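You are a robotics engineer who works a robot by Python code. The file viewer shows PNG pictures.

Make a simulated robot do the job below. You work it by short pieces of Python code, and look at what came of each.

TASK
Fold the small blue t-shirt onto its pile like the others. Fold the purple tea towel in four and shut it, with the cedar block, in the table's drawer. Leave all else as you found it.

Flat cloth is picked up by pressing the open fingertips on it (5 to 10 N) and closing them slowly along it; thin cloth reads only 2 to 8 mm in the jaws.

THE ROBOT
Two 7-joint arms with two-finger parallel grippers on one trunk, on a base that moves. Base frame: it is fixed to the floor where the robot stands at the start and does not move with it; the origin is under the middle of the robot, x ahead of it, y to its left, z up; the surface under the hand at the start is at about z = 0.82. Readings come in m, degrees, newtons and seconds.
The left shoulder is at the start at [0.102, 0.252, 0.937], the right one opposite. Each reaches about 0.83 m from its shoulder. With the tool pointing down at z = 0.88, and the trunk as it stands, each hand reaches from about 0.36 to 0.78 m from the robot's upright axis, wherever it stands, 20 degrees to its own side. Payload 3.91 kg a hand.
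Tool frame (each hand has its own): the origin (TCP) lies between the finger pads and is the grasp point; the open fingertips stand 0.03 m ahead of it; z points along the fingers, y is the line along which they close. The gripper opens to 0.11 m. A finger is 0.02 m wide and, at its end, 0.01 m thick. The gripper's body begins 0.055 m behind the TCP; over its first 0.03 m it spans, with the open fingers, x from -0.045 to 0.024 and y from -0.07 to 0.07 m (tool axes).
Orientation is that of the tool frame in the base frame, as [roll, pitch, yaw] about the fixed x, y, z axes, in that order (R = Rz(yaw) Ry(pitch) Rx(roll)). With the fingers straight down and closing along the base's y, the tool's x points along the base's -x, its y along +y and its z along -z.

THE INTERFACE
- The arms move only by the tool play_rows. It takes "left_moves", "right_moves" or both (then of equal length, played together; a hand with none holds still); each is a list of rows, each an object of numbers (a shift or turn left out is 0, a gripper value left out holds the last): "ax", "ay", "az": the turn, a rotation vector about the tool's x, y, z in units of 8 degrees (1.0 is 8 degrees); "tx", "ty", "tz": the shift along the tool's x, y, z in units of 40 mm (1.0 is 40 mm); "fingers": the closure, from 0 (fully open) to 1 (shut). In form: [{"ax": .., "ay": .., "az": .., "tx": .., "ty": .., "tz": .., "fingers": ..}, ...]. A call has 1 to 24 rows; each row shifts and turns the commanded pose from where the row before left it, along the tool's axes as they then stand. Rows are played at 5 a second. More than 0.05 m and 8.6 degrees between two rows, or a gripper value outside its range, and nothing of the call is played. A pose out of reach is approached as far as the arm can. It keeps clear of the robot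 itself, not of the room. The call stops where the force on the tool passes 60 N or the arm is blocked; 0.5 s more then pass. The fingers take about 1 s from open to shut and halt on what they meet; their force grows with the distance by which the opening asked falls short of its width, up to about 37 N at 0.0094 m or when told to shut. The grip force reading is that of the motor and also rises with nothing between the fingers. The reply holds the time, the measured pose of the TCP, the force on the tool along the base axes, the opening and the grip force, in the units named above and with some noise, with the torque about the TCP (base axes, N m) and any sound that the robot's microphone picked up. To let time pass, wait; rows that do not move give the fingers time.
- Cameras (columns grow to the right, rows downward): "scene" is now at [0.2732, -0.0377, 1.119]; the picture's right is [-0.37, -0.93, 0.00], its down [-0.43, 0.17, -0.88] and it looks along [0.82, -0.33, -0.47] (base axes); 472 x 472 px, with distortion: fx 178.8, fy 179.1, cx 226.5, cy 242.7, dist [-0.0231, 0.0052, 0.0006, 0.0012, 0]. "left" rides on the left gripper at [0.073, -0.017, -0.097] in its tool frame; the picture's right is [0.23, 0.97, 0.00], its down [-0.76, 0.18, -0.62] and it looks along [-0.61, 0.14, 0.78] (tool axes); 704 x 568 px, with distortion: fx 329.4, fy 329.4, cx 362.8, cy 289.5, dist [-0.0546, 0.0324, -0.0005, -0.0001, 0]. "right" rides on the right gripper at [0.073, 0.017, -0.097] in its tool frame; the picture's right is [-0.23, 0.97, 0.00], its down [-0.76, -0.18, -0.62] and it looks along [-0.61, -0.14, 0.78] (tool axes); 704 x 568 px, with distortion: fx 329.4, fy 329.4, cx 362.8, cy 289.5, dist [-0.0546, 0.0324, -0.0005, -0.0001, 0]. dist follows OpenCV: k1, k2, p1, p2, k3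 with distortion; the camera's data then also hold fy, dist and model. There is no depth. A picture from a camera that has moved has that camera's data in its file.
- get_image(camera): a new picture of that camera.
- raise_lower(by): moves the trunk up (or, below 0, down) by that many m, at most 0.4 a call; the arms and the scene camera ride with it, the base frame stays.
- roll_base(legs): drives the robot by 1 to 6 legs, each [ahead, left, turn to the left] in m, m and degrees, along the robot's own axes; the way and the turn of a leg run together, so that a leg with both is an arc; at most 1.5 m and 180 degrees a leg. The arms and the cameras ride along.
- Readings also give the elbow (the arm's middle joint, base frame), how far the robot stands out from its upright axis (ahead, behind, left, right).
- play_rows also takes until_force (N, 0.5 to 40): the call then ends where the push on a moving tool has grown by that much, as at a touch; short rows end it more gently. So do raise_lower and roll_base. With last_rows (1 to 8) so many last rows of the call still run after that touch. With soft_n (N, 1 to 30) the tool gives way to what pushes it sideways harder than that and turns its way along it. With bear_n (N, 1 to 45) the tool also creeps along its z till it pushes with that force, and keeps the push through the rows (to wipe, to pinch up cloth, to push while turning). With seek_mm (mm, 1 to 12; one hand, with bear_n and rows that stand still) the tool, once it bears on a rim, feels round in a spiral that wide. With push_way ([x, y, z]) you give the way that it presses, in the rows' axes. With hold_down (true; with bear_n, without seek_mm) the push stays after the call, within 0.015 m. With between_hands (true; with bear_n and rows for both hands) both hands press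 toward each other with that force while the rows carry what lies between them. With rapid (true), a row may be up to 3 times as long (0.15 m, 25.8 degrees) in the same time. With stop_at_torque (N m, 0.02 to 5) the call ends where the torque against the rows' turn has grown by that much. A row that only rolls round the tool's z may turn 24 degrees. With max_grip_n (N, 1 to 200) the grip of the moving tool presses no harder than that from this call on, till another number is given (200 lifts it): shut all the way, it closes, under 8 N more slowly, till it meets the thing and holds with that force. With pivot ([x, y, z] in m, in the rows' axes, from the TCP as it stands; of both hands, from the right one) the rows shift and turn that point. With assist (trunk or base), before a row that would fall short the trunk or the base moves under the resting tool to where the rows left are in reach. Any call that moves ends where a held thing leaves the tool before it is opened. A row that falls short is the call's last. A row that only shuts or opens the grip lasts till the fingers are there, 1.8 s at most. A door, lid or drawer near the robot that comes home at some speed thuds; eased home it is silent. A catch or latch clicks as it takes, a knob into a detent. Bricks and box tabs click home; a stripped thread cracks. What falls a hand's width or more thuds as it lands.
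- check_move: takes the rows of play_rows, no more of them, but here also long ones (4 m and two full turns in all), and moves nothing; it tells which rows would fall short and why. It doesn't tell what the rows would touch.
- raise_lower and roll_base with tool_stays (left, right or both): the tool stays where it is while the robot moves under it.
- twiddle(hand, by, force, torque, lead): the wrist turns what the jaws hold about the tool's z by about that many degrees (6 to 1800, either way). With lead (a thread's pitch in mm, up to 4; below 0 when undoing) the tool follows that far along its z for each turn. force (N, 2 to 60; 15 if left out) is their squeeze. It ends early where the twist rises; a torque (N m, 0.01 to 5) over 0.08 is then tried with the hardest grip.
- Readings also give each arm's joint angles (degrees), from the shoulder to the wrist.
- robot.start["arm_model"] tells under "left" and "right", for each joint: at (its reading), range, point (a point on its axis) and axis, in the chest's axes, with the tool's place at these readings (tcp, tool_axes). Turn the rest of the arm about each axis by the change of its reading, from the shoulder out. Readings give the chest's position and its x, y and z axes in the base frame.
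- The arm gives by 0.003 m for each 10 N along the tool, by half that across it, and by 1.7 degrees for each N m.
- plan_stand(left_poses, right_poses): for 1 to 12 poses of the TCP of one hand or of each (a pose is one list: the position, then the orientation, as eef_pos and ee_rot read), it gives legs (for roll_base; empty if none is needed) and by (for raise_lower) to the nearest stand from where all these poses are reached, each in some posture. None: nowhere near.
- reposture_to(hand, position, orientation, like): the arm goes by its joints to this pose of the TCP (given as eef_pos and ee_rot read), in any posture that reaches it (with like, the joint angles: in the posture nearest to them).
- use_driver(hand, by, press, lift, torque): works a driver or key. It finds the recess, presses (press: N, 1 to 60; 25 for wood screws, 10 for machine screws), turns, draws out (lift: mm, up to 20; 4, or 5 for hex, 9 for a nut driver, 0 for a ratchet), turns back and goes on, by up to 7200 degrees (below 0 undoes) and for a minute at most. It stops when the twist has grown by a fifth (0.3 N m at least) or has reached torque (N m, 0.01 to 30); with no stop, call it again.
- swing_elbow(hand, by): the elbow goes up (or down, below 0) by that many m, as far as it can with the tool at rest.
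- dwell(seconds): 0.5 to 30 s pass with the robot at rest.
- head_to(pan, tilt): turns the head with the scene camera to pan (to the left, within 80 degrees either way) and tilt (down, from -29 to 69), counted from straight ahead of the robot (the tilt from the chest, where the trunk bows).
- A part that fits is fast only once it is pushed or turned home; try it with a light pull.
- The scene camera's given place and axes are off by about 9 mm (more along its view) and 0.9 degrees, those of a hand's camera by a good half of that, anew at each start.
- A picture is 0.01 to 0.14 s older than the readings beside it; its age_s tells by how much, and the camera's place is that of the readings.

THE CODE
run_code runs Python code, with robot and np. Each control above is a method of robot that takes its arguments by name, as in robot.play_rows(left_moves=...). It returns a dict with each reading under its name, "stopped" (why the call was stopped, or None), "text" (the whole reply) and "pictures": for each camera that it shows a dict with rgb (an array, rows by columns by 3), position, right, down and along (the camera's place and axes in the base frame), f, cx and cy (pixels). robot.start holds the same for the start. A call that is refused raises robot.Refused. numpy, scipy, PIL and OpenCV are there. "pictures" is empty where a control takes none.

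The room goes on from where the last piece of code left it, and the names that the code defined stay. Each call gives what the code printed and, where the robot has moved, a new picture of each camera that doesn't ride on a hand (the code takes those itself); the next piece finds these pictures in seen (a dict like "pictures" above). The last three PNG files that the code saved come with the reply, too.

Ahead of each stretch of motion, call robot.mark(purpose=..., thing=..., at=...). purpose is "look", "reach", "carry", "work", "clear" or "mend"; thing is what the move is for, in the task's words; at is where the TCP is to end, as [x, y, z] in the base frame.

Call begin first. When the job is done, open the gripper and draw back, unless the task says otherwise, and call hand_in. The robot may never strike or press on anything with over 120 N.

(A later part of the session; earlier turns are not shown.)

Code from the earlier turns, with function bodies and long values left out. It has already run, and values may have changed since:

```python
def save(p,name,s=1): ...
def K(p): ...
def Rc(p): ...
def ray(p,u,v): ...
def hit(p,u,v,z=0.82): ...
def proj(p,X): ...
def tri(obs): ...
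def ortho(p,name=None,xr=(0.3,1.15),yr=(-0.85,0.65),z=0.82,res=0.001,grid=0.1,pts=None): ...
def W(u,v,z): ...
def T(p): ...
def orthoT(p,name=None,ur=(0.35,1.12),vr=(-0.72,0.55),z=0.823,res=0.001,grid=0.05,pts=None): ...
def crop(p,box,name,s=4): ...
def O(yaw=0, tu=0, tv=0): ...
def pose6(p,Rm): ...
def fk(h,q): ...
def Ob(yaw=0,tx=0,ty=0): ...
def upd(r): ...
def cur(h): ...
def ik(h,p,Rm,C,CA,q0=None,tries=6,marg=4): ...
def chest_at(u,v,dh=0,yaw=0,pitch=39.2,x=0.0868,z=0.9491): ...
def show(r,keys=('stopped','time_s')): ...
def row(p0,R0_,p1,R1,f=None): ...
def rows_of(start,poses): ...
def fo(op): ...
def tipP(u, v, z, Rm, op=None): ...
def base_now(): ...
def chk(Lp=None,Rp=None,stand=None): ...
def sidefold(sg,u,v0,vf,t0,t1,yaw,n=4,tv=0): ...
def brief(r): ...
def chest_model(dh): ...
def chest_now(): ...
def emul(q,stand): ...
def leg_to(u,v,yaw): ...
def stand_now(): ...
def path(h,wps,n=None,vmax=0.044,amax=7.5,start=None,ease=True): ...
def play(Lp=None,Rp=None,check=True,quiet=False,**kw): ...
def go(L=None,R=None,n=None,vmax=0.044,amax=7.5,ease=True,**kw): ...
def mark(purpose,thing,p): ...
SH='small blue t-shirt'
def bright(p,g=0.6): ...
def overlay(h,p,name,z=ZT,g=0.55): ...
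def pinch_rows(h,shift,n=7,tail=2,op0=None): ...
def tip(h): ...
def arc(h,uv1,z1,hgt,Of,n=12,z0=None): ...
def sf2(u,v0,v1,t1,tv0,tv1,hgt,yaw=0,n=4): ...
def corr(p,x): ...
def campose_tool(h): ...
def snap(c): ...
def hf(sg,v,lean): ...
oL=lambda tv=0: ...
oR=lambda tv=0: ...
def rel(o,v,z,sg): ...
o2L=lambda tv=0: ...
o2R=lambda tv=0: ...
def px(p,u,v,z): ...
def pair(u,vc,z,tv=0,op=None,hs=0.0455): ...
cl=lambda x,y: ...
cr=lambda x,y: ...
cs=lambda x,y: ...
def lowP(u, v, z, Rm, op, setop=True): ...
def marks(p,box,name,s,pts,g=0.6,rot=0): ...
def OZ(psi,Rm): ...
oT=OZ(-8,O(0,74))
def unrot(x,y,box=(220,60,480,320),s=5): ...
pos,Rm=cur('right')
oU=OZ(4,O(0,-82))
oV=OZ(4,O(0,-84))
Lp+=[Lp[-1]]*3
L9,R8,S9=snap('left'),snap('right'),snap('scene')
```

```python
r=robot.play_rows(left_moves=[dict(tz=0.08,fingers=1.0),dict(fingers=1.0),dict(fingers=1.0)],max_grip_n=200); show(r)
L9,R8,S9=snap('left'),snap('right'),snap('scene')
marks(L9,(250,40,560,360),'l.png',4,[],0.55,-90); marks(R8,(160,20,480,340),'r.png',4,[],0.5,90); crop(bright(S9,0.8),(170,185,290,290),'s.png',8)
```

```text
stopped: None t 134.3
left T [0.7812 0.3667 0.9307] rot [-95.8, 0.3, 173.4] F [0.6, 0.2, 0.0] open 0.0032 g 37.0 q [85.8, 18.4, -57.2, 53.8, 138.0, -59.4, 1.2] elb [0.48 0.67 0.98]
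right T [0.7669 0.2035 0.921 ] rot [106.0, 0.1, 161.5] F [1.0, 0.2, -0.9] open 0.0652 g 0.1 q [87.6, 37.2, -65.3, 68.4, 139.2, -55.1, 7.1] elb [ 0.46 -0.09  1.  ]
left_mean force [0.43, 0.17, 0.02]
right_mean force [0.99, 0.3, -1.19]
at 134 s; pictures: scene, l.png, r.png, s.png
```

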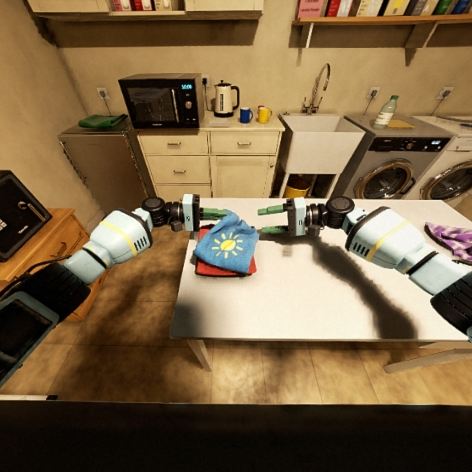

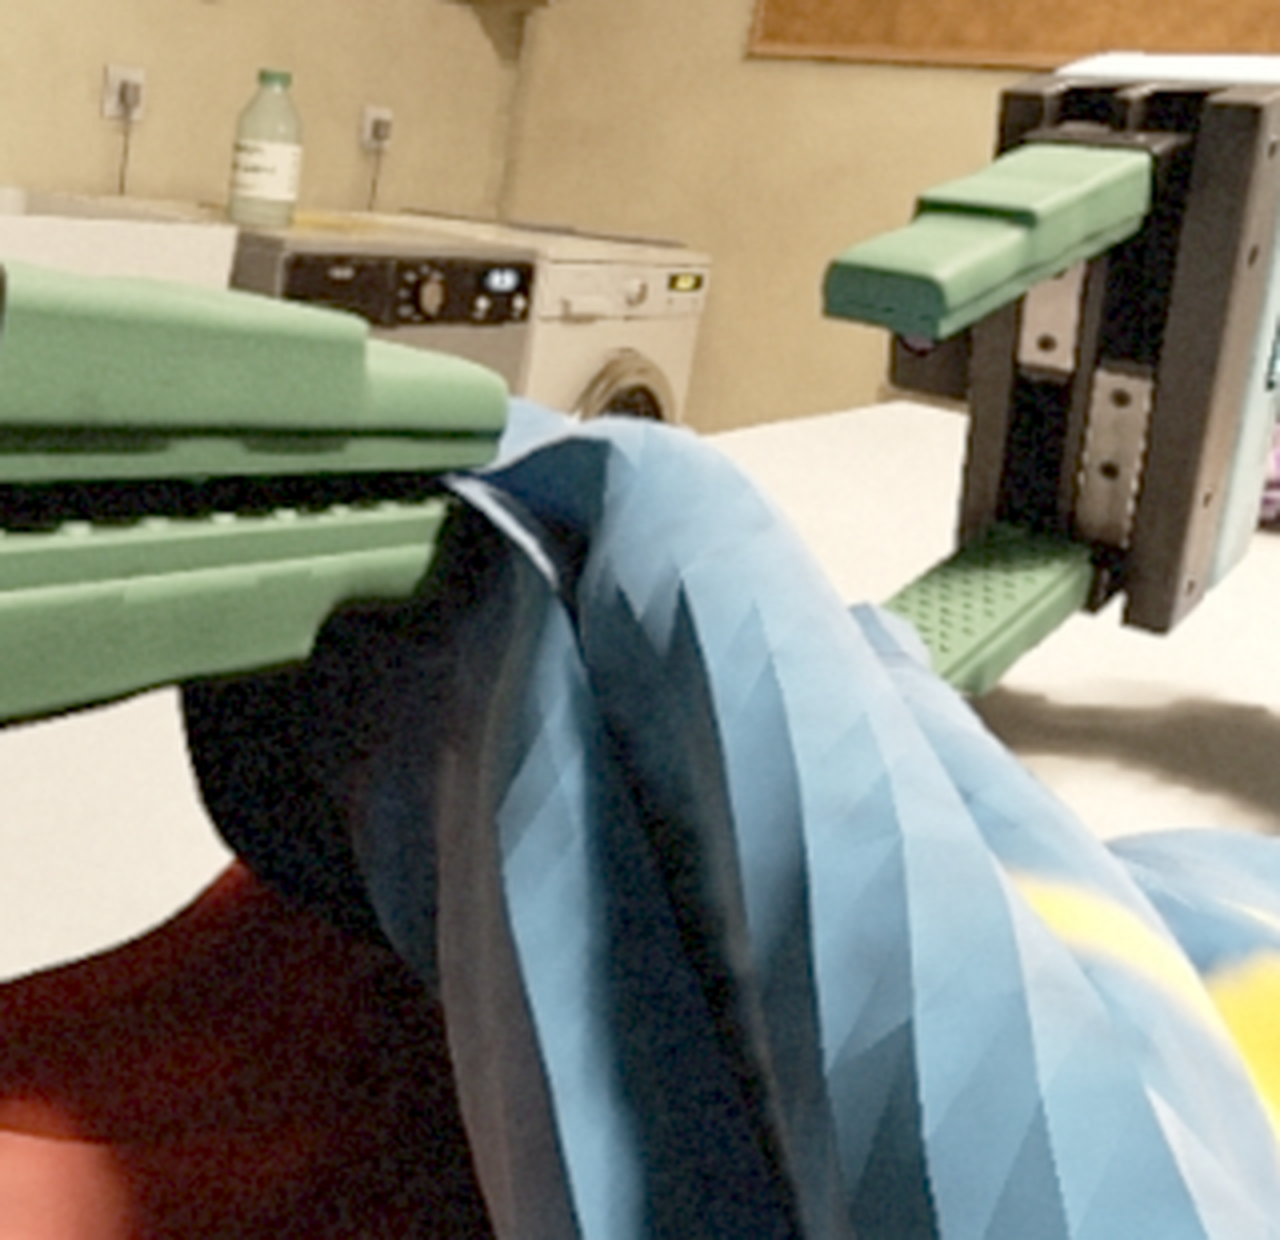

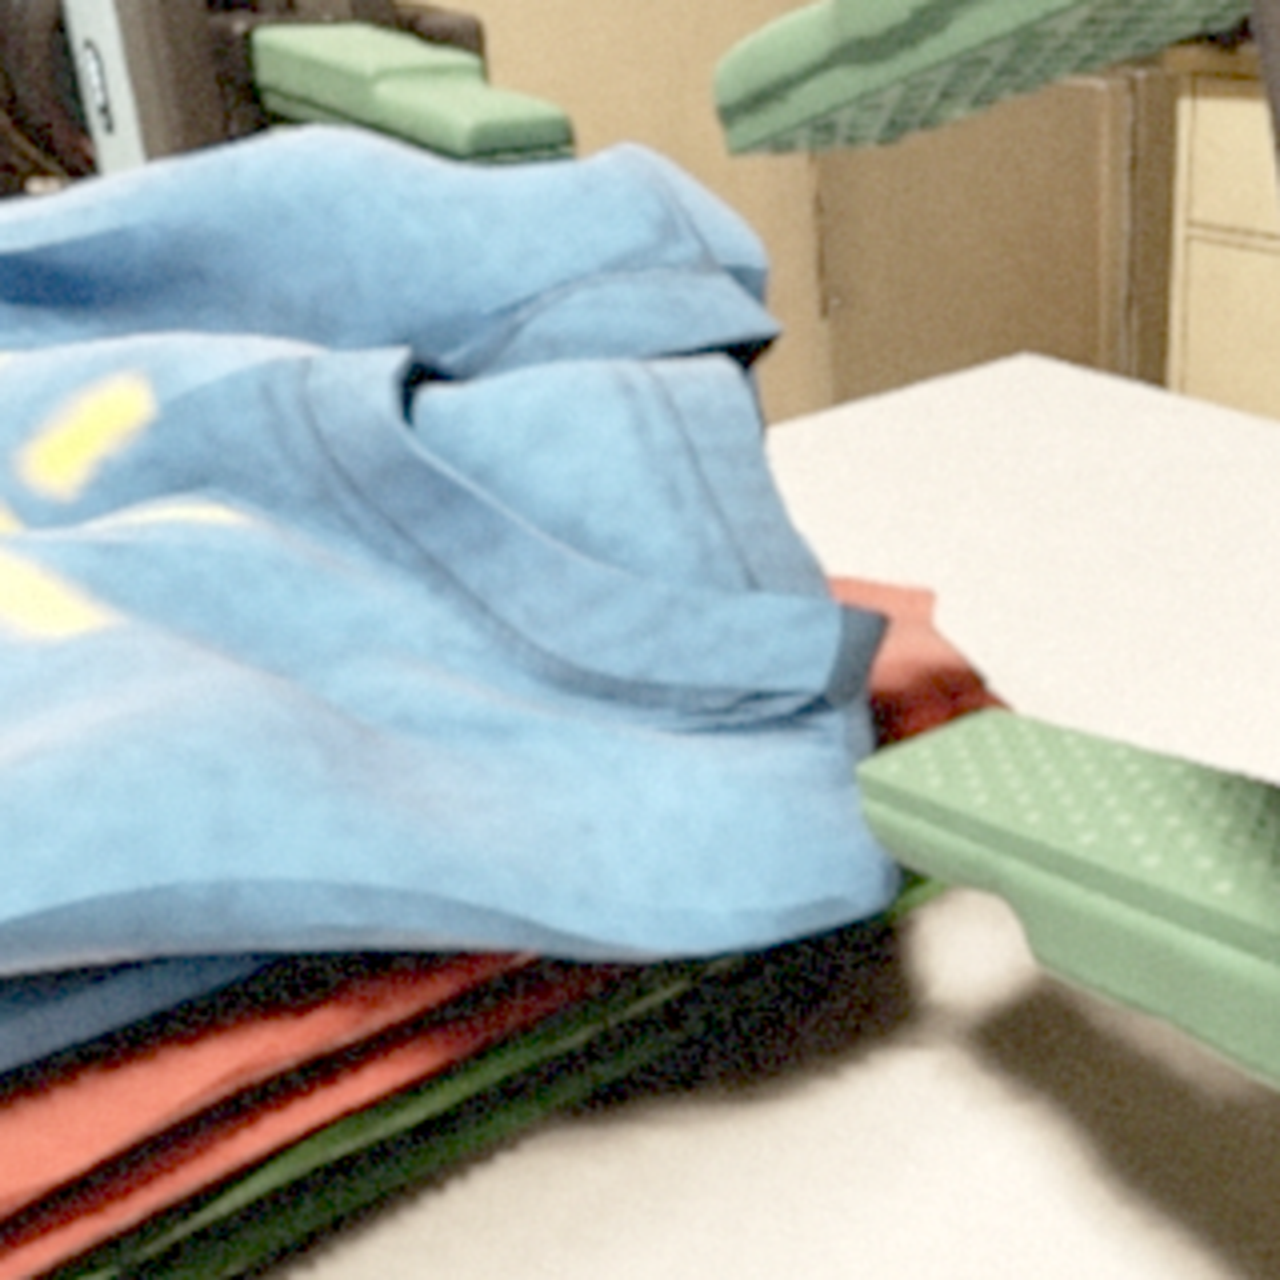

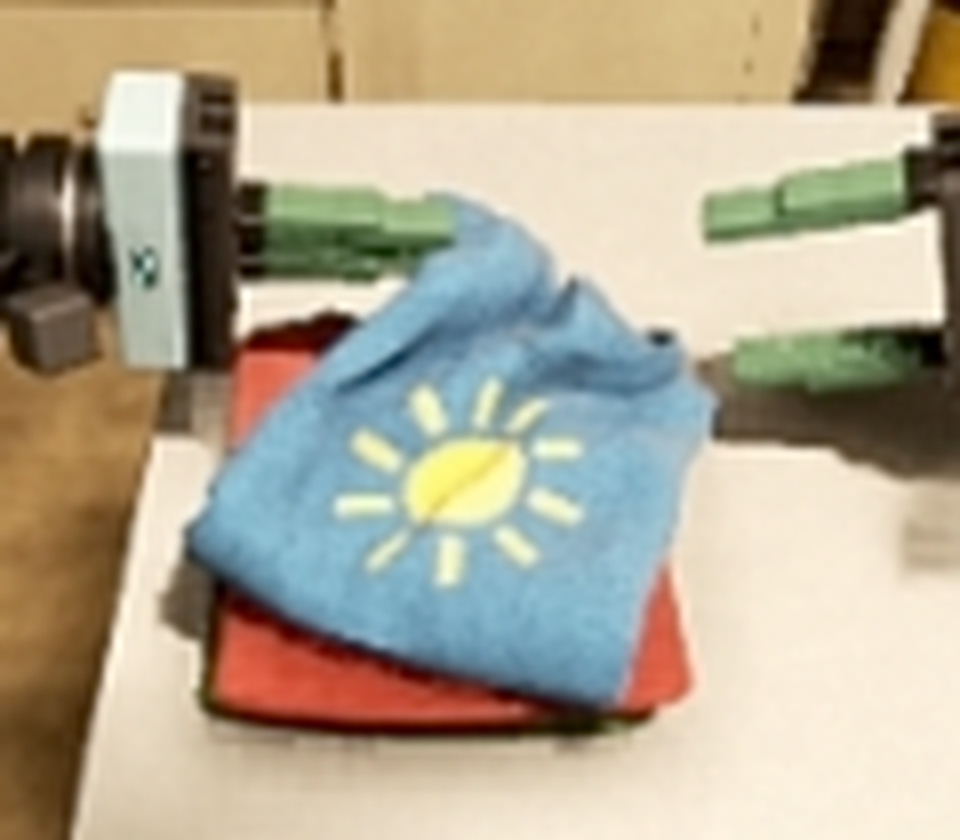

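```python
bx=(160,20,480,340)
X=tri([(R8,)+unrot(895,885,bx,4),(S9,170+712/8,185+400/8)]); print(np.round(T(X[0]),3),X[1])
for xy in((895,885),(780,935),(640,960),(400,950),(200,955)):
    o_,d=ray(R8,*unrot(*xy,bx,4)); o_=T(o_); d=T(d); print(xy,[np.round(o_+d*(v-o_[1])/d[1],3).tolist() for v in(0.23,0.24,0.25)])
orthoT(S9,'s.png',ur=(0.55,0.9),vr=(0.15,0.5),z=0.865,res=0.0005)
```

```text
[0.774 0.23  0.853] [0.0001, 0.0001]
(895, 885) [[0.774, 0.23, 0.853], [0.782, 0.24, 0.843], [0.79, 0.25, 0.833]]
(780, 935) [[0.756, 0.23, 0.857], [0.763, 0.24, 0.847], [0.769, 0.25, 0.837]]
(640, 960) [[0.739, 0.23, 0.864], [0.744, 0.24, 0.855], [0.749, 0.25, 0.846]]
(400, 950) [[0.717, 0.23, 0.88], [0.72, 0.24, 0.872], [0.723, 0.25, 0.864]]
(200, 955) [[0.703, 0.23, 0.888], [0.704, 0.24, 0.882], [0.706, 0.25, 0.875]]
at 134 s; pictures: s.png
```

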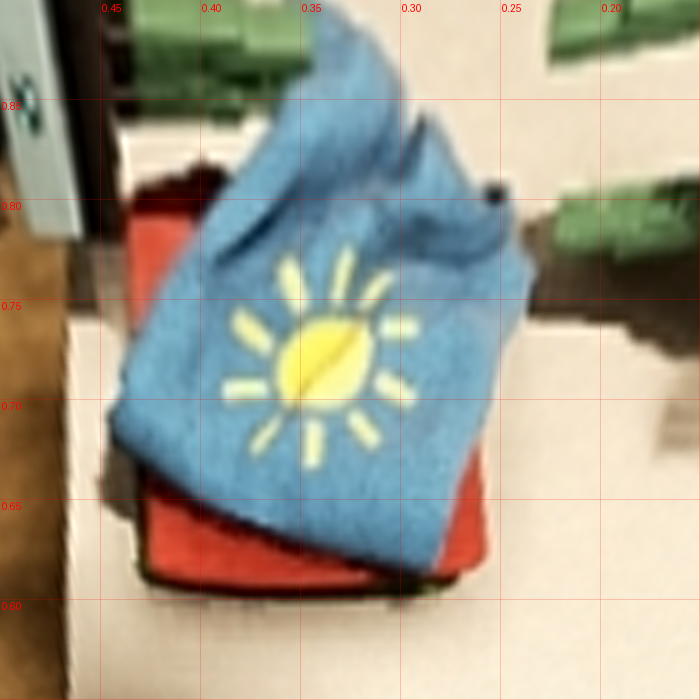

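```python
mark('mend',SH,lowP(0.757,0.25,0.875,oT,0.0))
r=go(R=[lowP(0.761,0.212,0.858,oT,0.065,False),lowP(0.757,0.218,0.843,oT,0.065,False),lowP(0.757,0.246,0.843,oT,0.065,False)],n=6,quiet=True)
Rp=[lowP(0.757,0.246+0.0012*i,0.843+0.0062*i,oT,op) for i,op in enumerate((0.054,0.043,0.032,0.021,0.012,0.0),1)]
r=play(None,Rp+[Rp[-1]]*2)
L9,R8,S9=snap('left'),snap('right'),snap('scene')
marks(L9,(250,40,560,360),'l.png',4,[],0.55,-90); marks(R8,(200,20,520,340),'r.png',4,[],0.5,90); crop(bright(S9,0.8),(170,185,290,290),'s.png',8); print(tip('left'),tip('right'))
```

```text
stopped: None t 142.7
left T [0.7812 0.3667 0.9307] rot [-95.8, 0.3, 173.4] F [0.6, 0.1, 0.0] open 0.0032 g 37.5 q [85.8, 18.4, -57.2, 53.8, 138.0, -59.4, 1.2] elb [0.48 0.67 0.98]
right T [0.754  0.2266 0.893 ] rot [106.2, -0.4, 161.5] F [0.7, -0.2, -1.2] open 0.0043 g 9.2 q [85.0, 36.0, -66.6, 70.5, 138.7, -51.2, 6.2] elb [ 0.45 -0.09  0.99]
left_mean force [0.45, 0.11, 0.05]
right_mean force [0.68, -0.11, -1.1]
[0.78324062 0.33687382 0.92766835] [0.75797696 0.25515987 0.88463047]
at 143 s; pictures: scene, l.png, r.png, s.png
```

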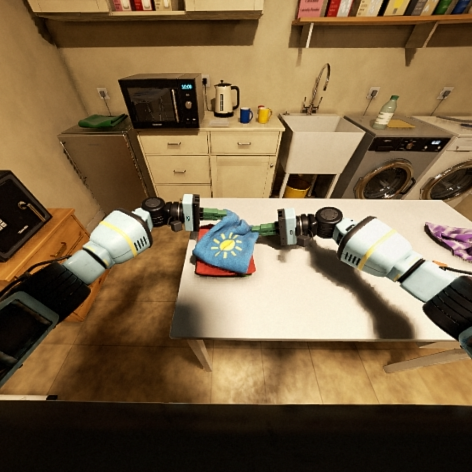

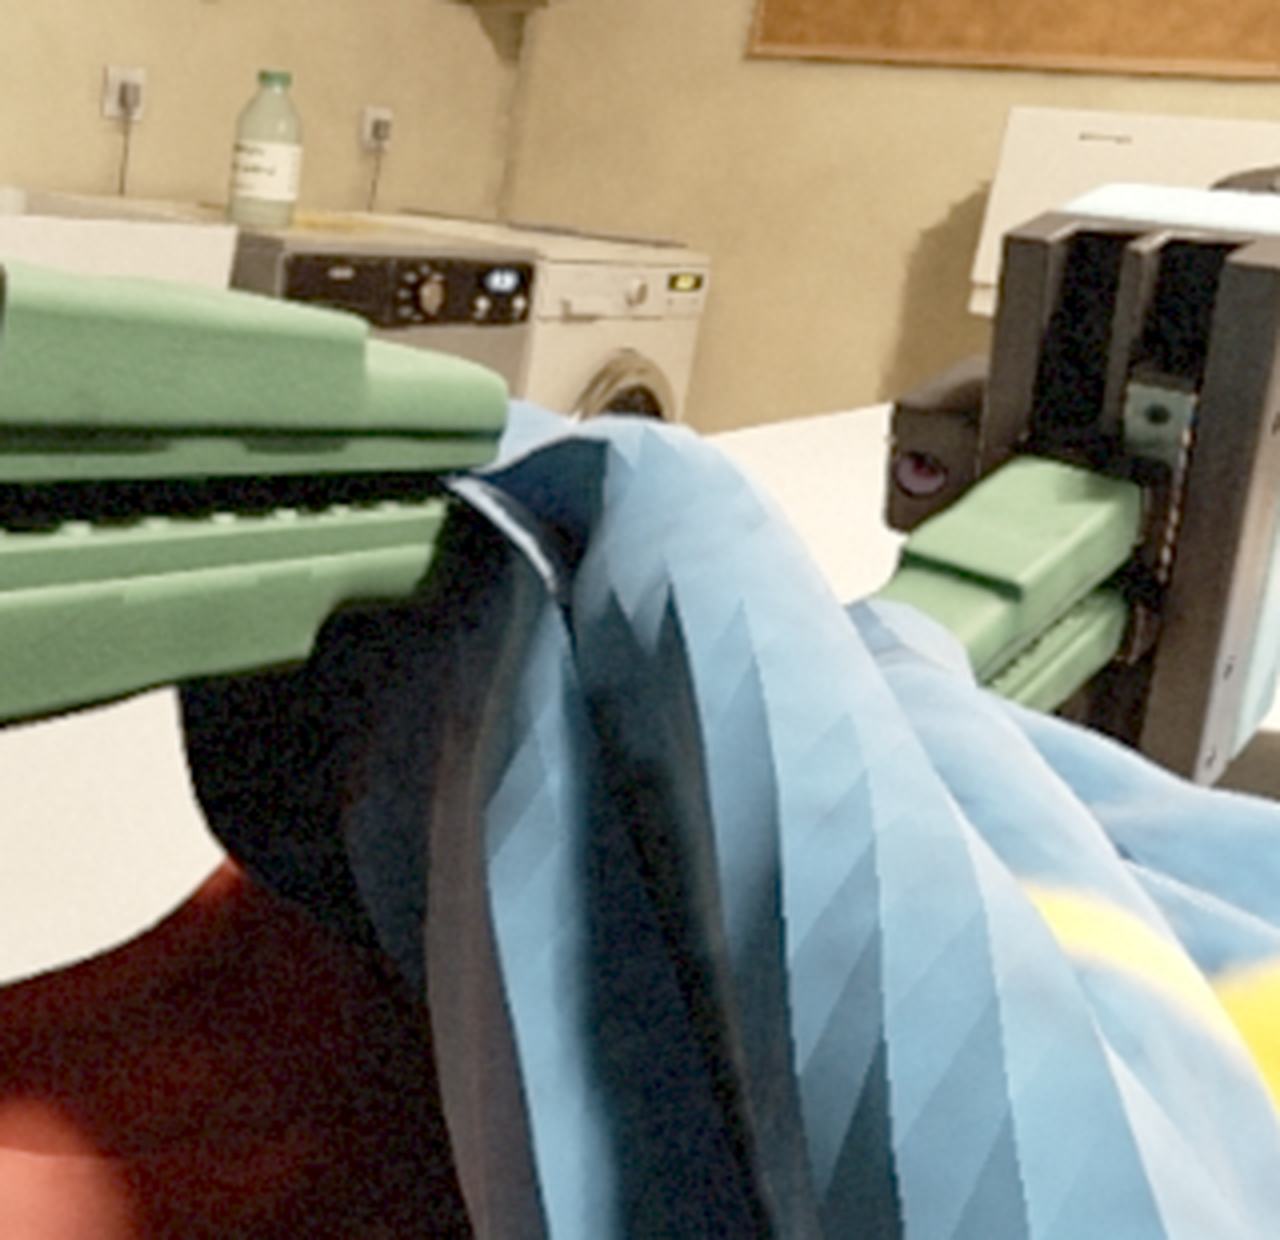

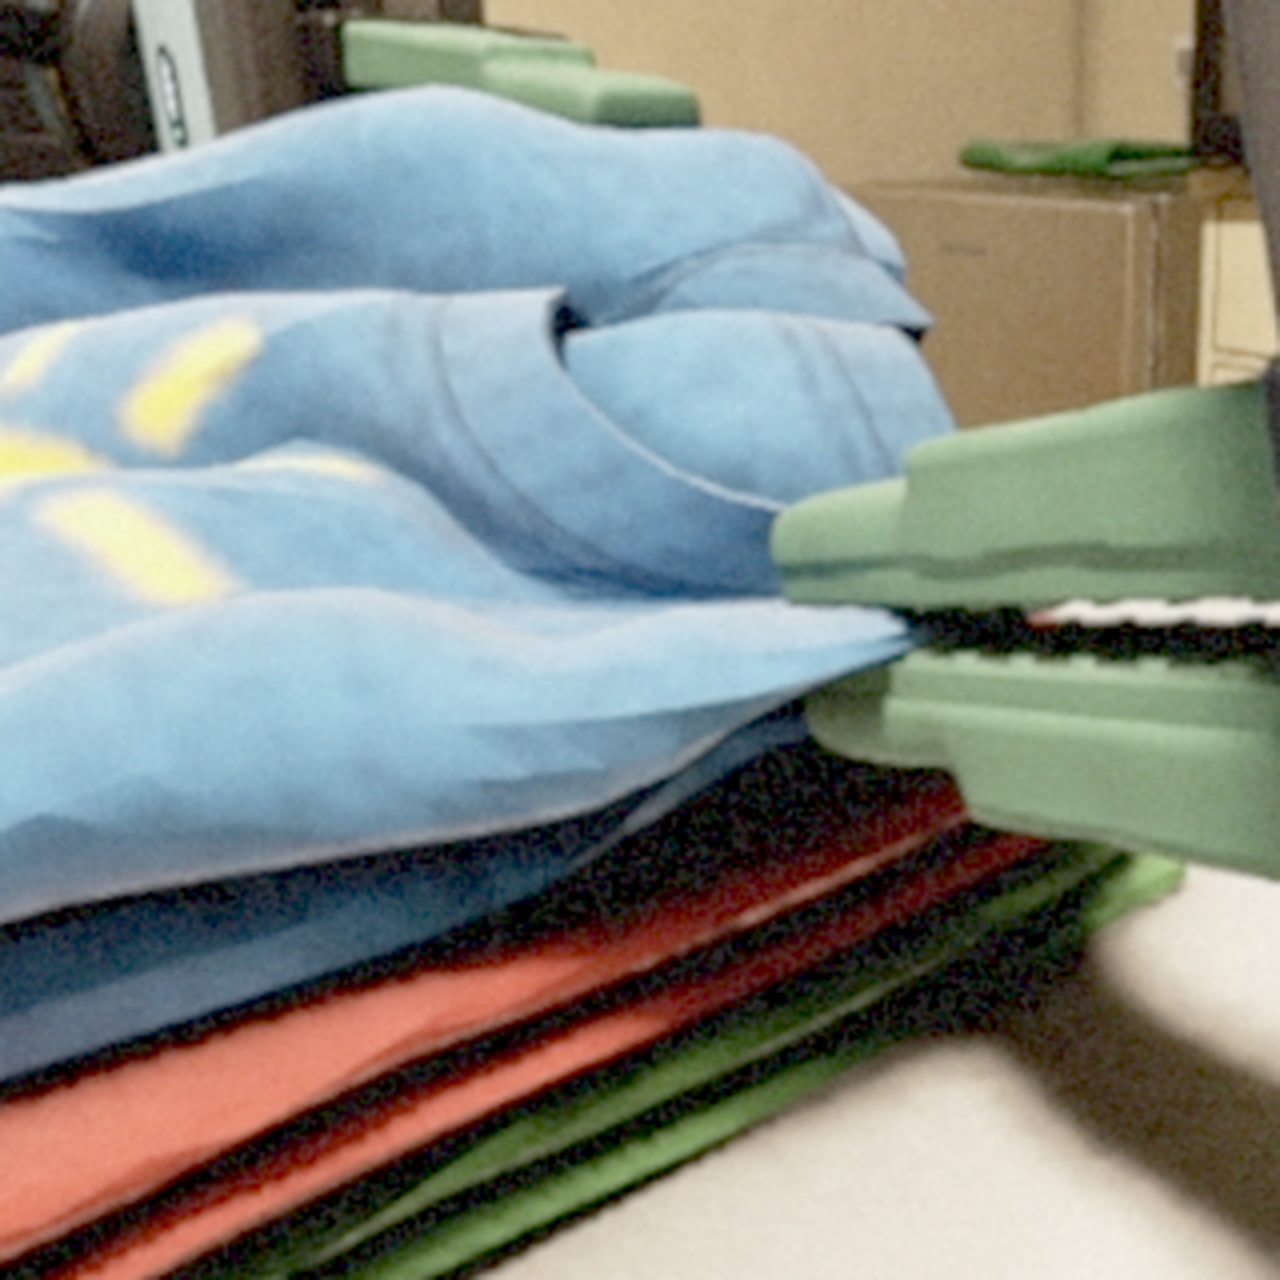

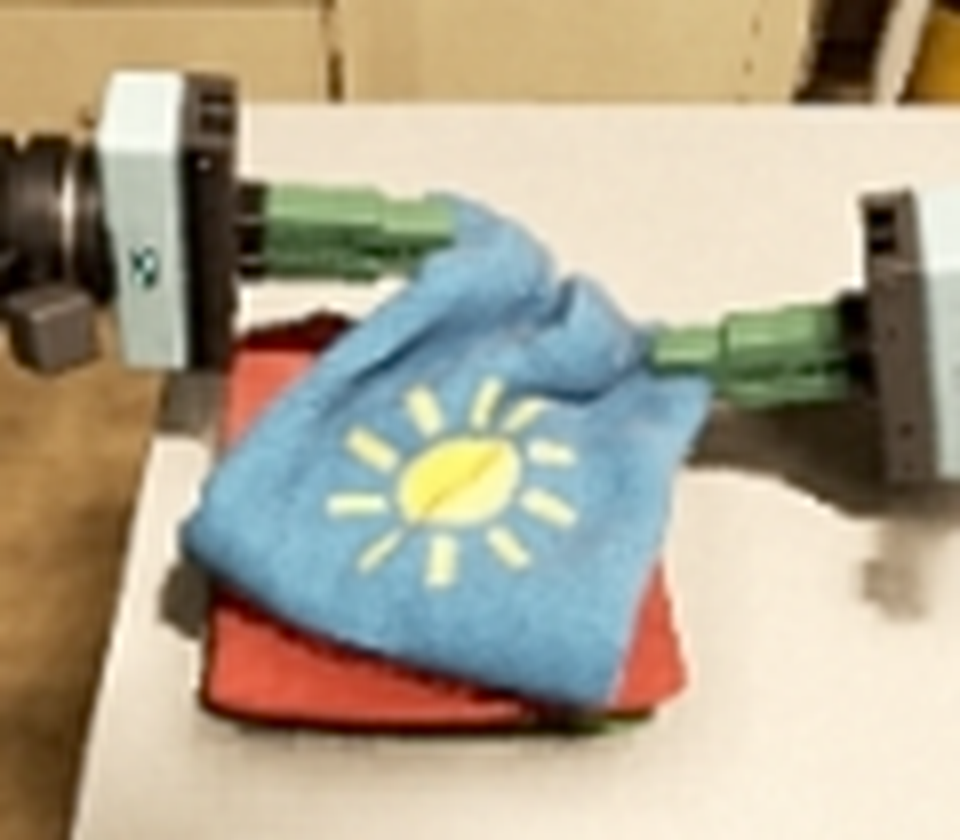

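```python
oV2=OZ(4,O(0,-82)); oT2=OZ(-6,O(0,76))
mark('mend',SH,tipP(0.775,0.415,0.88,oV2))
r=go(L=[tipP(0.784,0.385,0.925,oV2),tipP(0.776,0.418,0.915,oV2)],R=[tipP(0.766,0.265,0.90,oT2),tipP(0.774,0.279,0.912,oT2)],n=9)
L9,R8,S9=snap('left'),snap('right'),snap('scene')
marks(L9,(250,0,560,360),'l.png',3,[],0.55,-90); marks(R8,(200,0,520,340),'r.png',3,[],0.5,90); orthoT(S9,'s.png',ur=(0.55,0.9),vr=(0.15,0.5),z=0.88,res=0.0005)
```

```text
stopped: None t 144.9
left T [0.7737 0.4473 0.9185] rot [-97.8, -0.2, 173.5] F [0.4, -0.3, 0.3] open 0.0032 g 37.4 q [84.4, 27.1, -56.6, 55.9, 140.0, -65.2, 0.0] elb [0.47 0.72 0.98]
right T [0.7705 0.2498 0.92  ] rot [103.8, 0.1, 163.8] F [0.7, 0.3, -1.2] open 0.0043 g 9.2 q [87.8, 31.0, -65.1, 64.8, 139.2, -55.0, 5.8] elb [ 0.47 -0.06  1.  ]
at 145 s; pictures: scene, l.png, r.png, s.png
```

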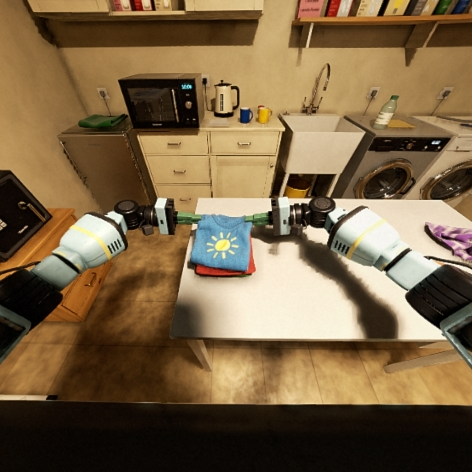

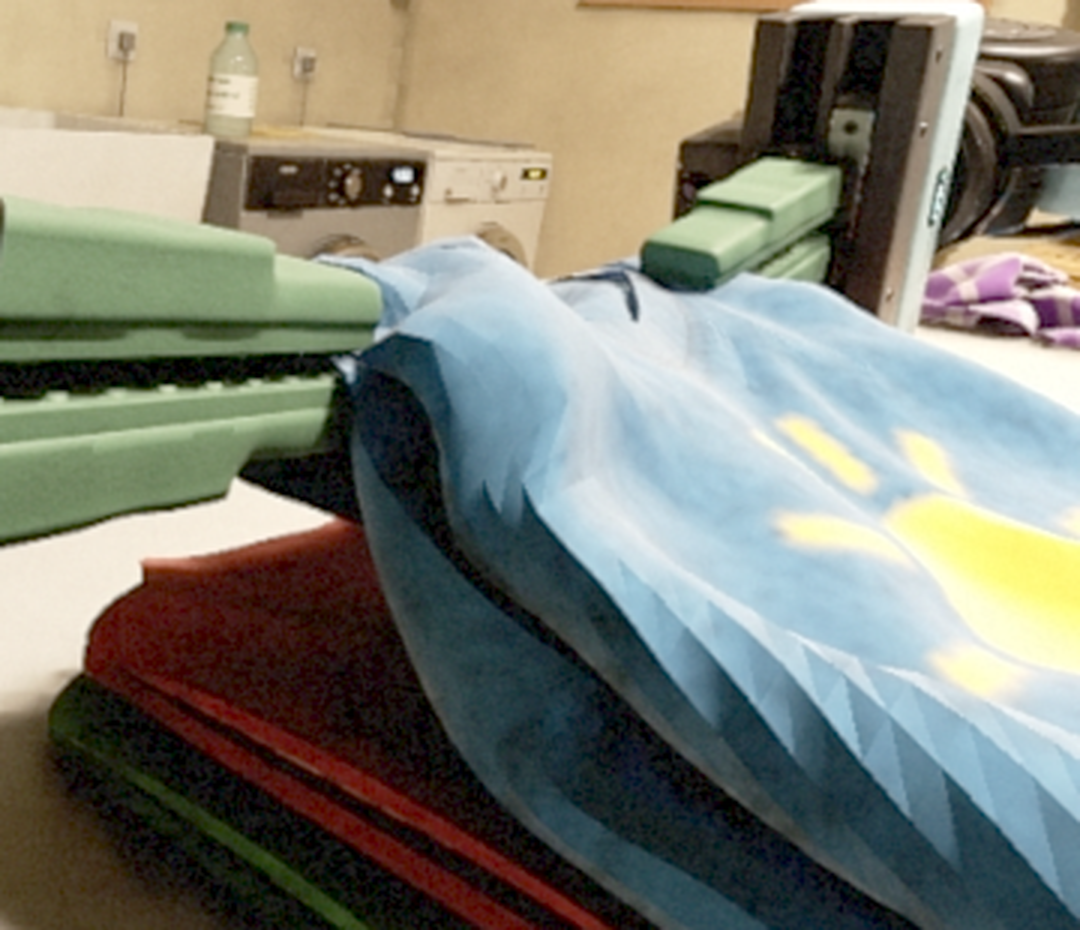

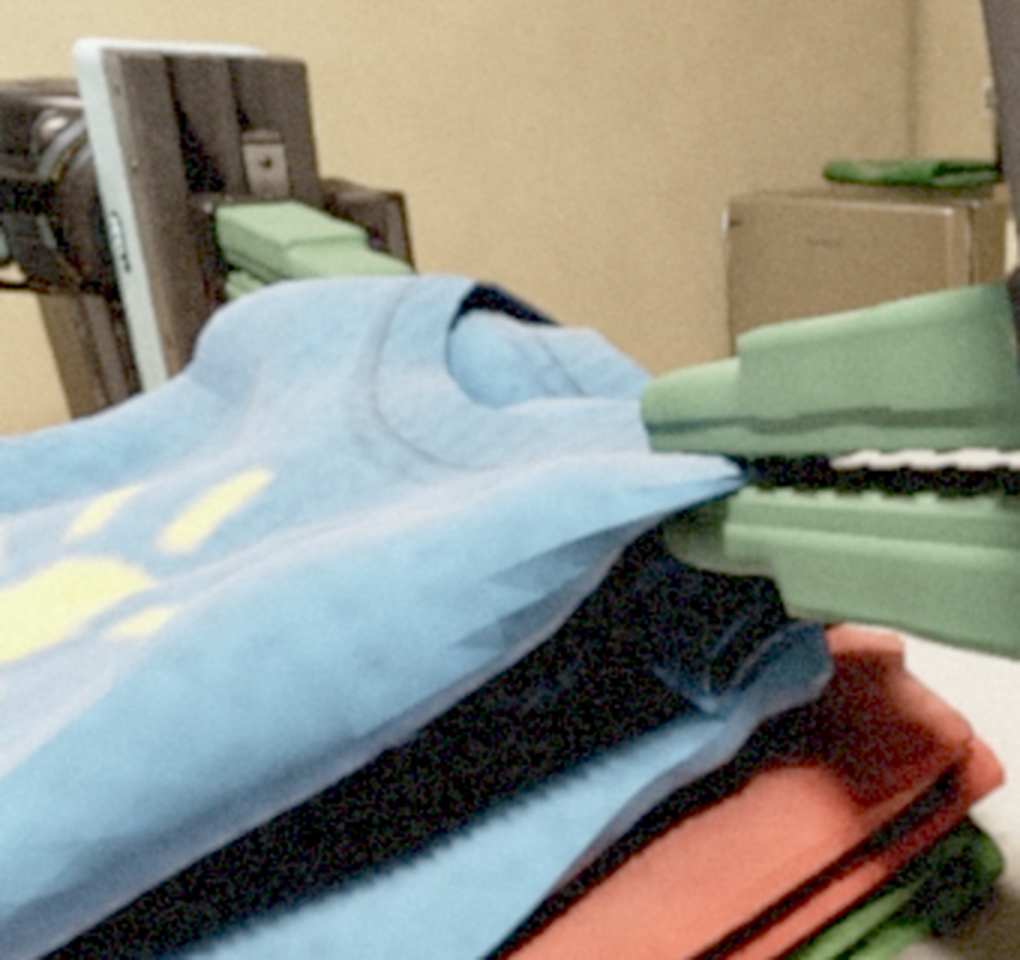

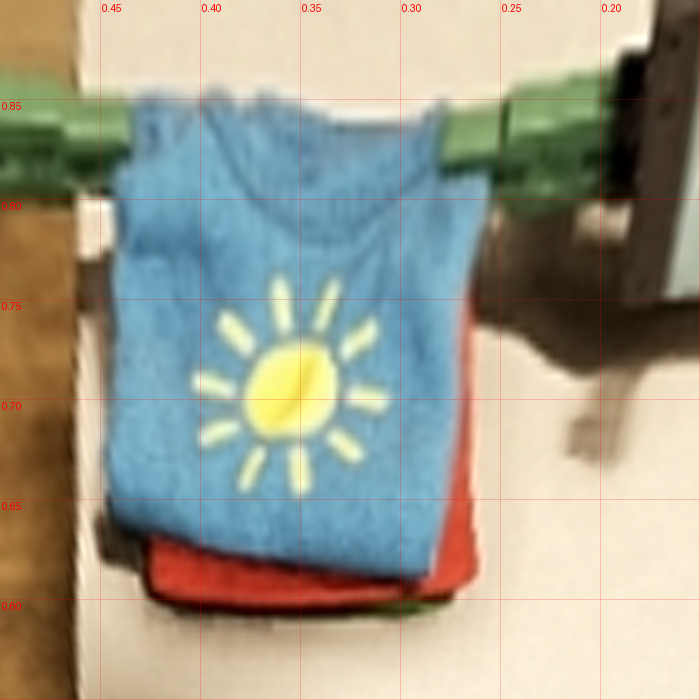

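```python
r=go(L=[tipP(0.766,0.413,0.935,oV2),tipP(0.760,0.405,0.938,oV2)],R=[tipP(0.777,0.272,0.935,oT2),tipP(0.776,0.263,0.938,oT2)],n=7)
L9,R8,S9=snap('left'),snap('right'),snap('scene')
marks(L9,(250,0,620,360),'l.png',3,[],0.55,-90); marks(R8,(140,0,520,340),'r.png',3,[],0.5,90); orthoT(S9,'s.png',ur=(0.55,0.9),vr=(0.15,0.5),z=0.87,res=0.0005)
```

```text
stopped: None t 146.7
left T [0.758  0.4345 0.9431] rot [-98.2, -0.2, 173.5] F [0.9, 0.1, -0.1] open 0.0032 g 36.9 q [84.1, 30.2, -56.9, 65.8, 138.4, -60.1, 5.9] elb [0.46 0.74 0.98]
right T [0.7723 0.2344 0.945 ] rot [103.8, 0.2, 163.3] F [0.6, 0.8, -1.5] open 0.0043 g 8.9 q [90.2, 33.8, -65.9, 67.1, 140.6, -55.1, 7.9] elb [ 0.47 -0.08  1.01]
at 147 s; pictures: scene, l.png, r.png, s.png
```

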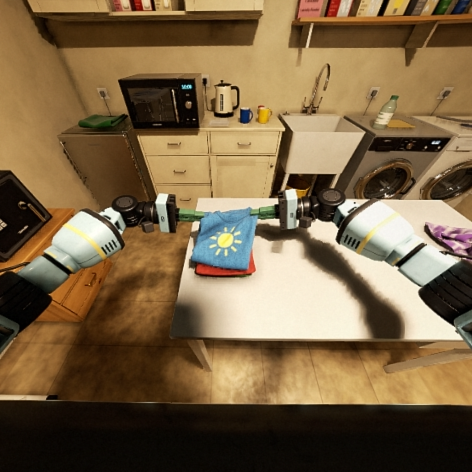

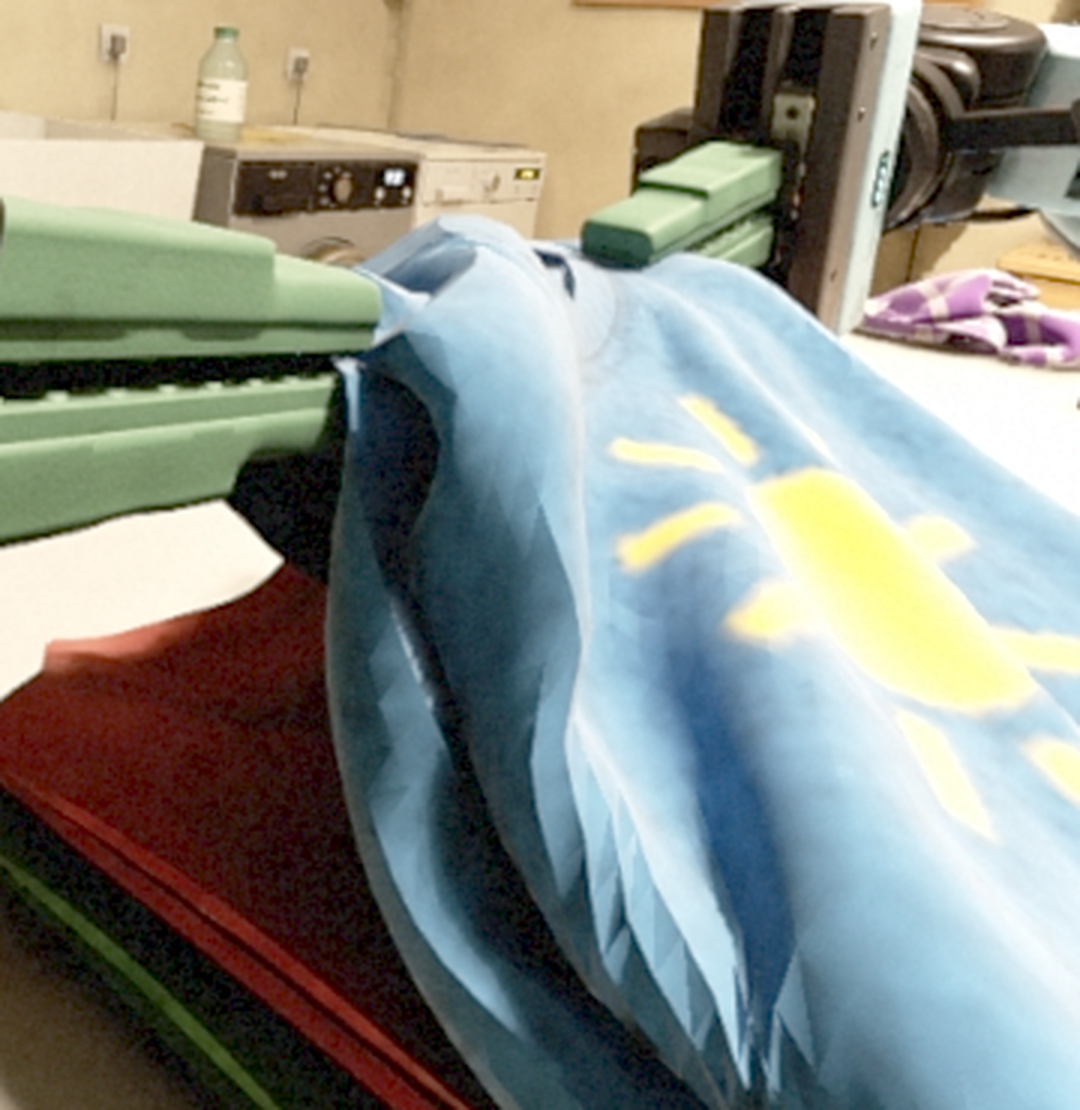

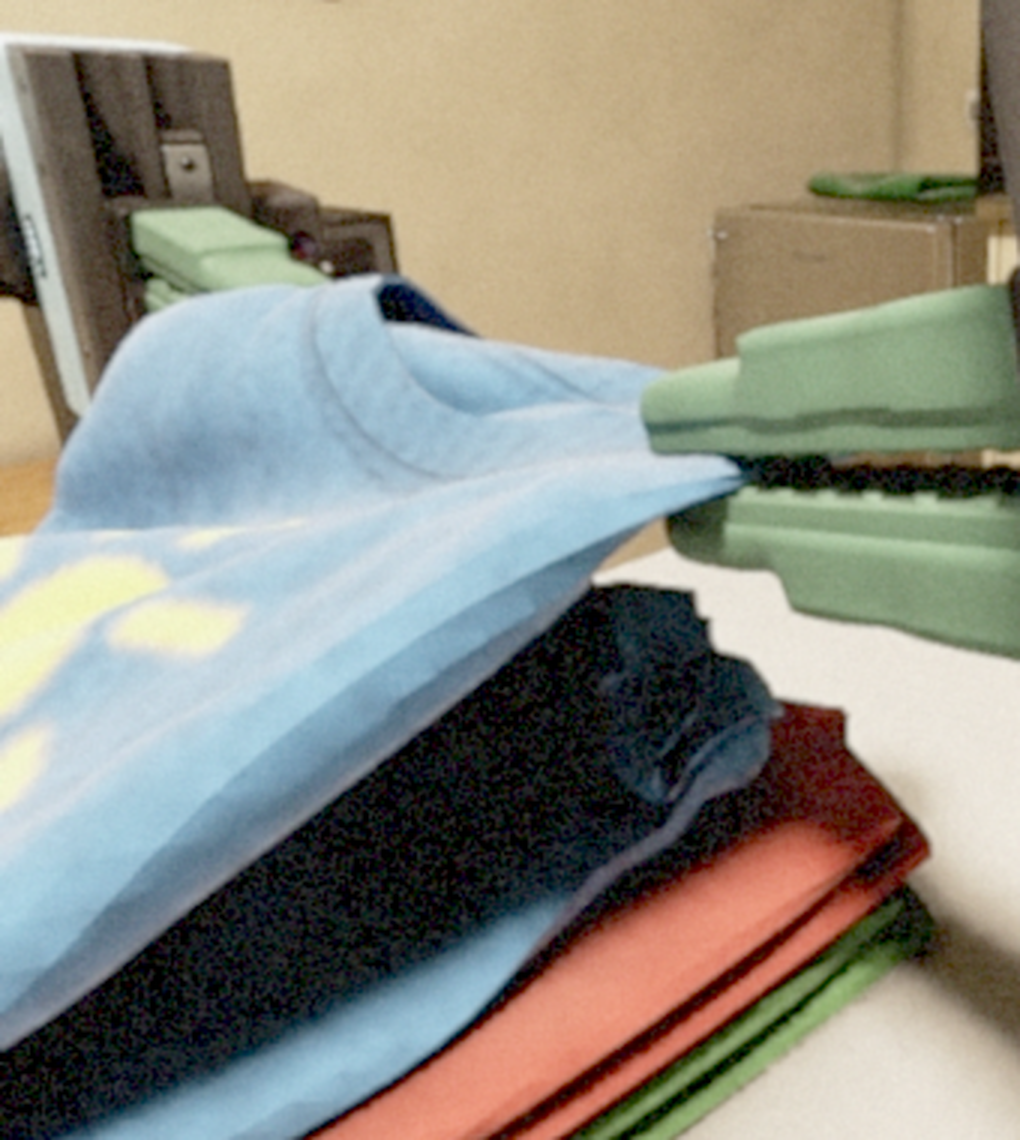

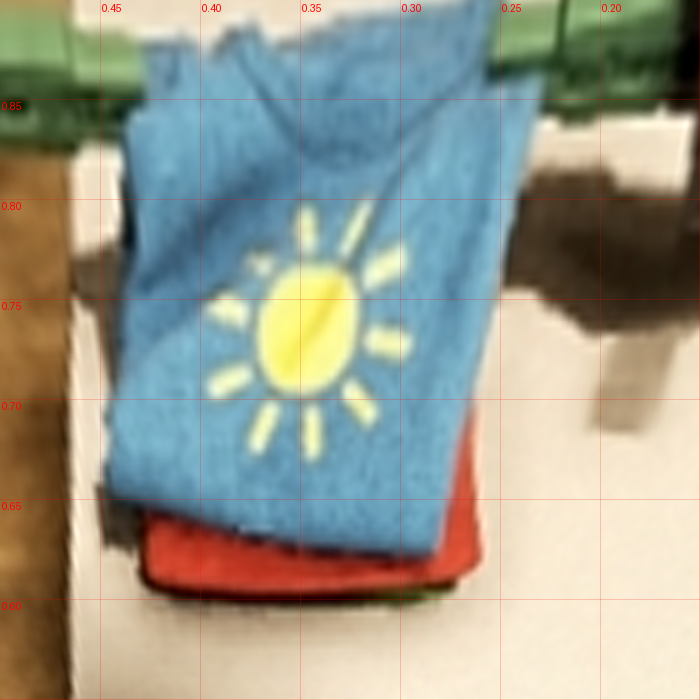

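```python
oV3=OZ(7,O(0,-78)); oT3=OZ(-6,O(0,72))
r=go(L=[tipP(0.781,0.411,0.912,oV3),tipP(0.793,0.416,0.884,oV3)],R=[tipP(0.789,0.269,0.914,oT3),tipP(0.796,0.274,0.886,oT3)],n=7)
S9=snap('scene'); orthoT(S9,'l.png',ur=(0.55,0.9),vr=(0.15,0.5),z=0.875,res=0.0005)
mark('clear',SH,tipP(0.78,0.50,0.93,oV3))
Lp=[tipP(0.793,0.416,0.885,oV3,0.014),tipP(0.793,0.418,0.885,oV3,0.02),tipP(0.793,0.428,0.885,oV3,0.022),tipP(0.792,0.445,0.886,oV3,0.024),tipP(0.788,0.465,0.895,oV3,0.03),tipP(0.78,0.48,0.915,OZ(7,O(0,-72)),0.04)]
Rp=[tipP(0.796,0.274,0.887,oT3,0.014),tipP(0.796,0.272,0.887,oT3,0.02),tipP(0.796,0.260,0.887,oT3,0.022),tipP(0.795,0.242,0.888,oT3,0.024),tipP(0.79,0.222,0.897,oT3,0.03),tipP(0.782,0.205,0.917,OZ(-6,O(0,66)),0.04)]
r=play(Lp,Rp)
L9,R8,S9=snap('left'),snap('right'),snap('scene')
marks(R8,(140,0,520,340),'r.png',3,[],0.7,90); orthoT(S9,'s.png',ur=(0.55,0.9),vr=(0.15,0.5),z=0.88,res=0.0005)
```

```text
stopped: None t 148.5
left T [0.7896 0.4447 0.89  ] rot [-102.2, 0.2, 176.7] F [0.4, -0.1, -0.1] open 0.0032 g 36.9 q [84.4, 24.5, -56.8, 51.3, 135.2, -63.2, -0.2] elb [0.47 0.71 0.98]
right T [0.7928 0.245  0.8953] rot [108.0, 0.1, 163.9] F [0.8, 0.3, -0.6] open 0.0043 g 9.0 q [90.0, 26.3, -66.8, 53.8, 137.3, -59.3, 3.2] elb [ 0.49 -0.04  1.  ]
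stopped: None t 150.2
left T [0.7754 0.5092 0.923 ] rot [-108.0, -0.1, 176.9] F [0.9, 0.0, -0.5] open 0.04 g 0.1 q [87.6, 35.6, -59.7, 61.1, 134.4, -64.6, 7.1] elb [0.45 0.76 1.  ]
right T [0.7793 0.1781 0.9287] rot [114.5, -0.2, 163.3] F [0.7, 0.3, -1.3] open 0.0403 g 0.1 q [94.6, 37.5, -70.4, 63.8, 135.4, -61.1, 10.8] elb [ 0.47 -0.09  1.03]
at 150 s; pictures: scene, l.png, r.png, s.png
```

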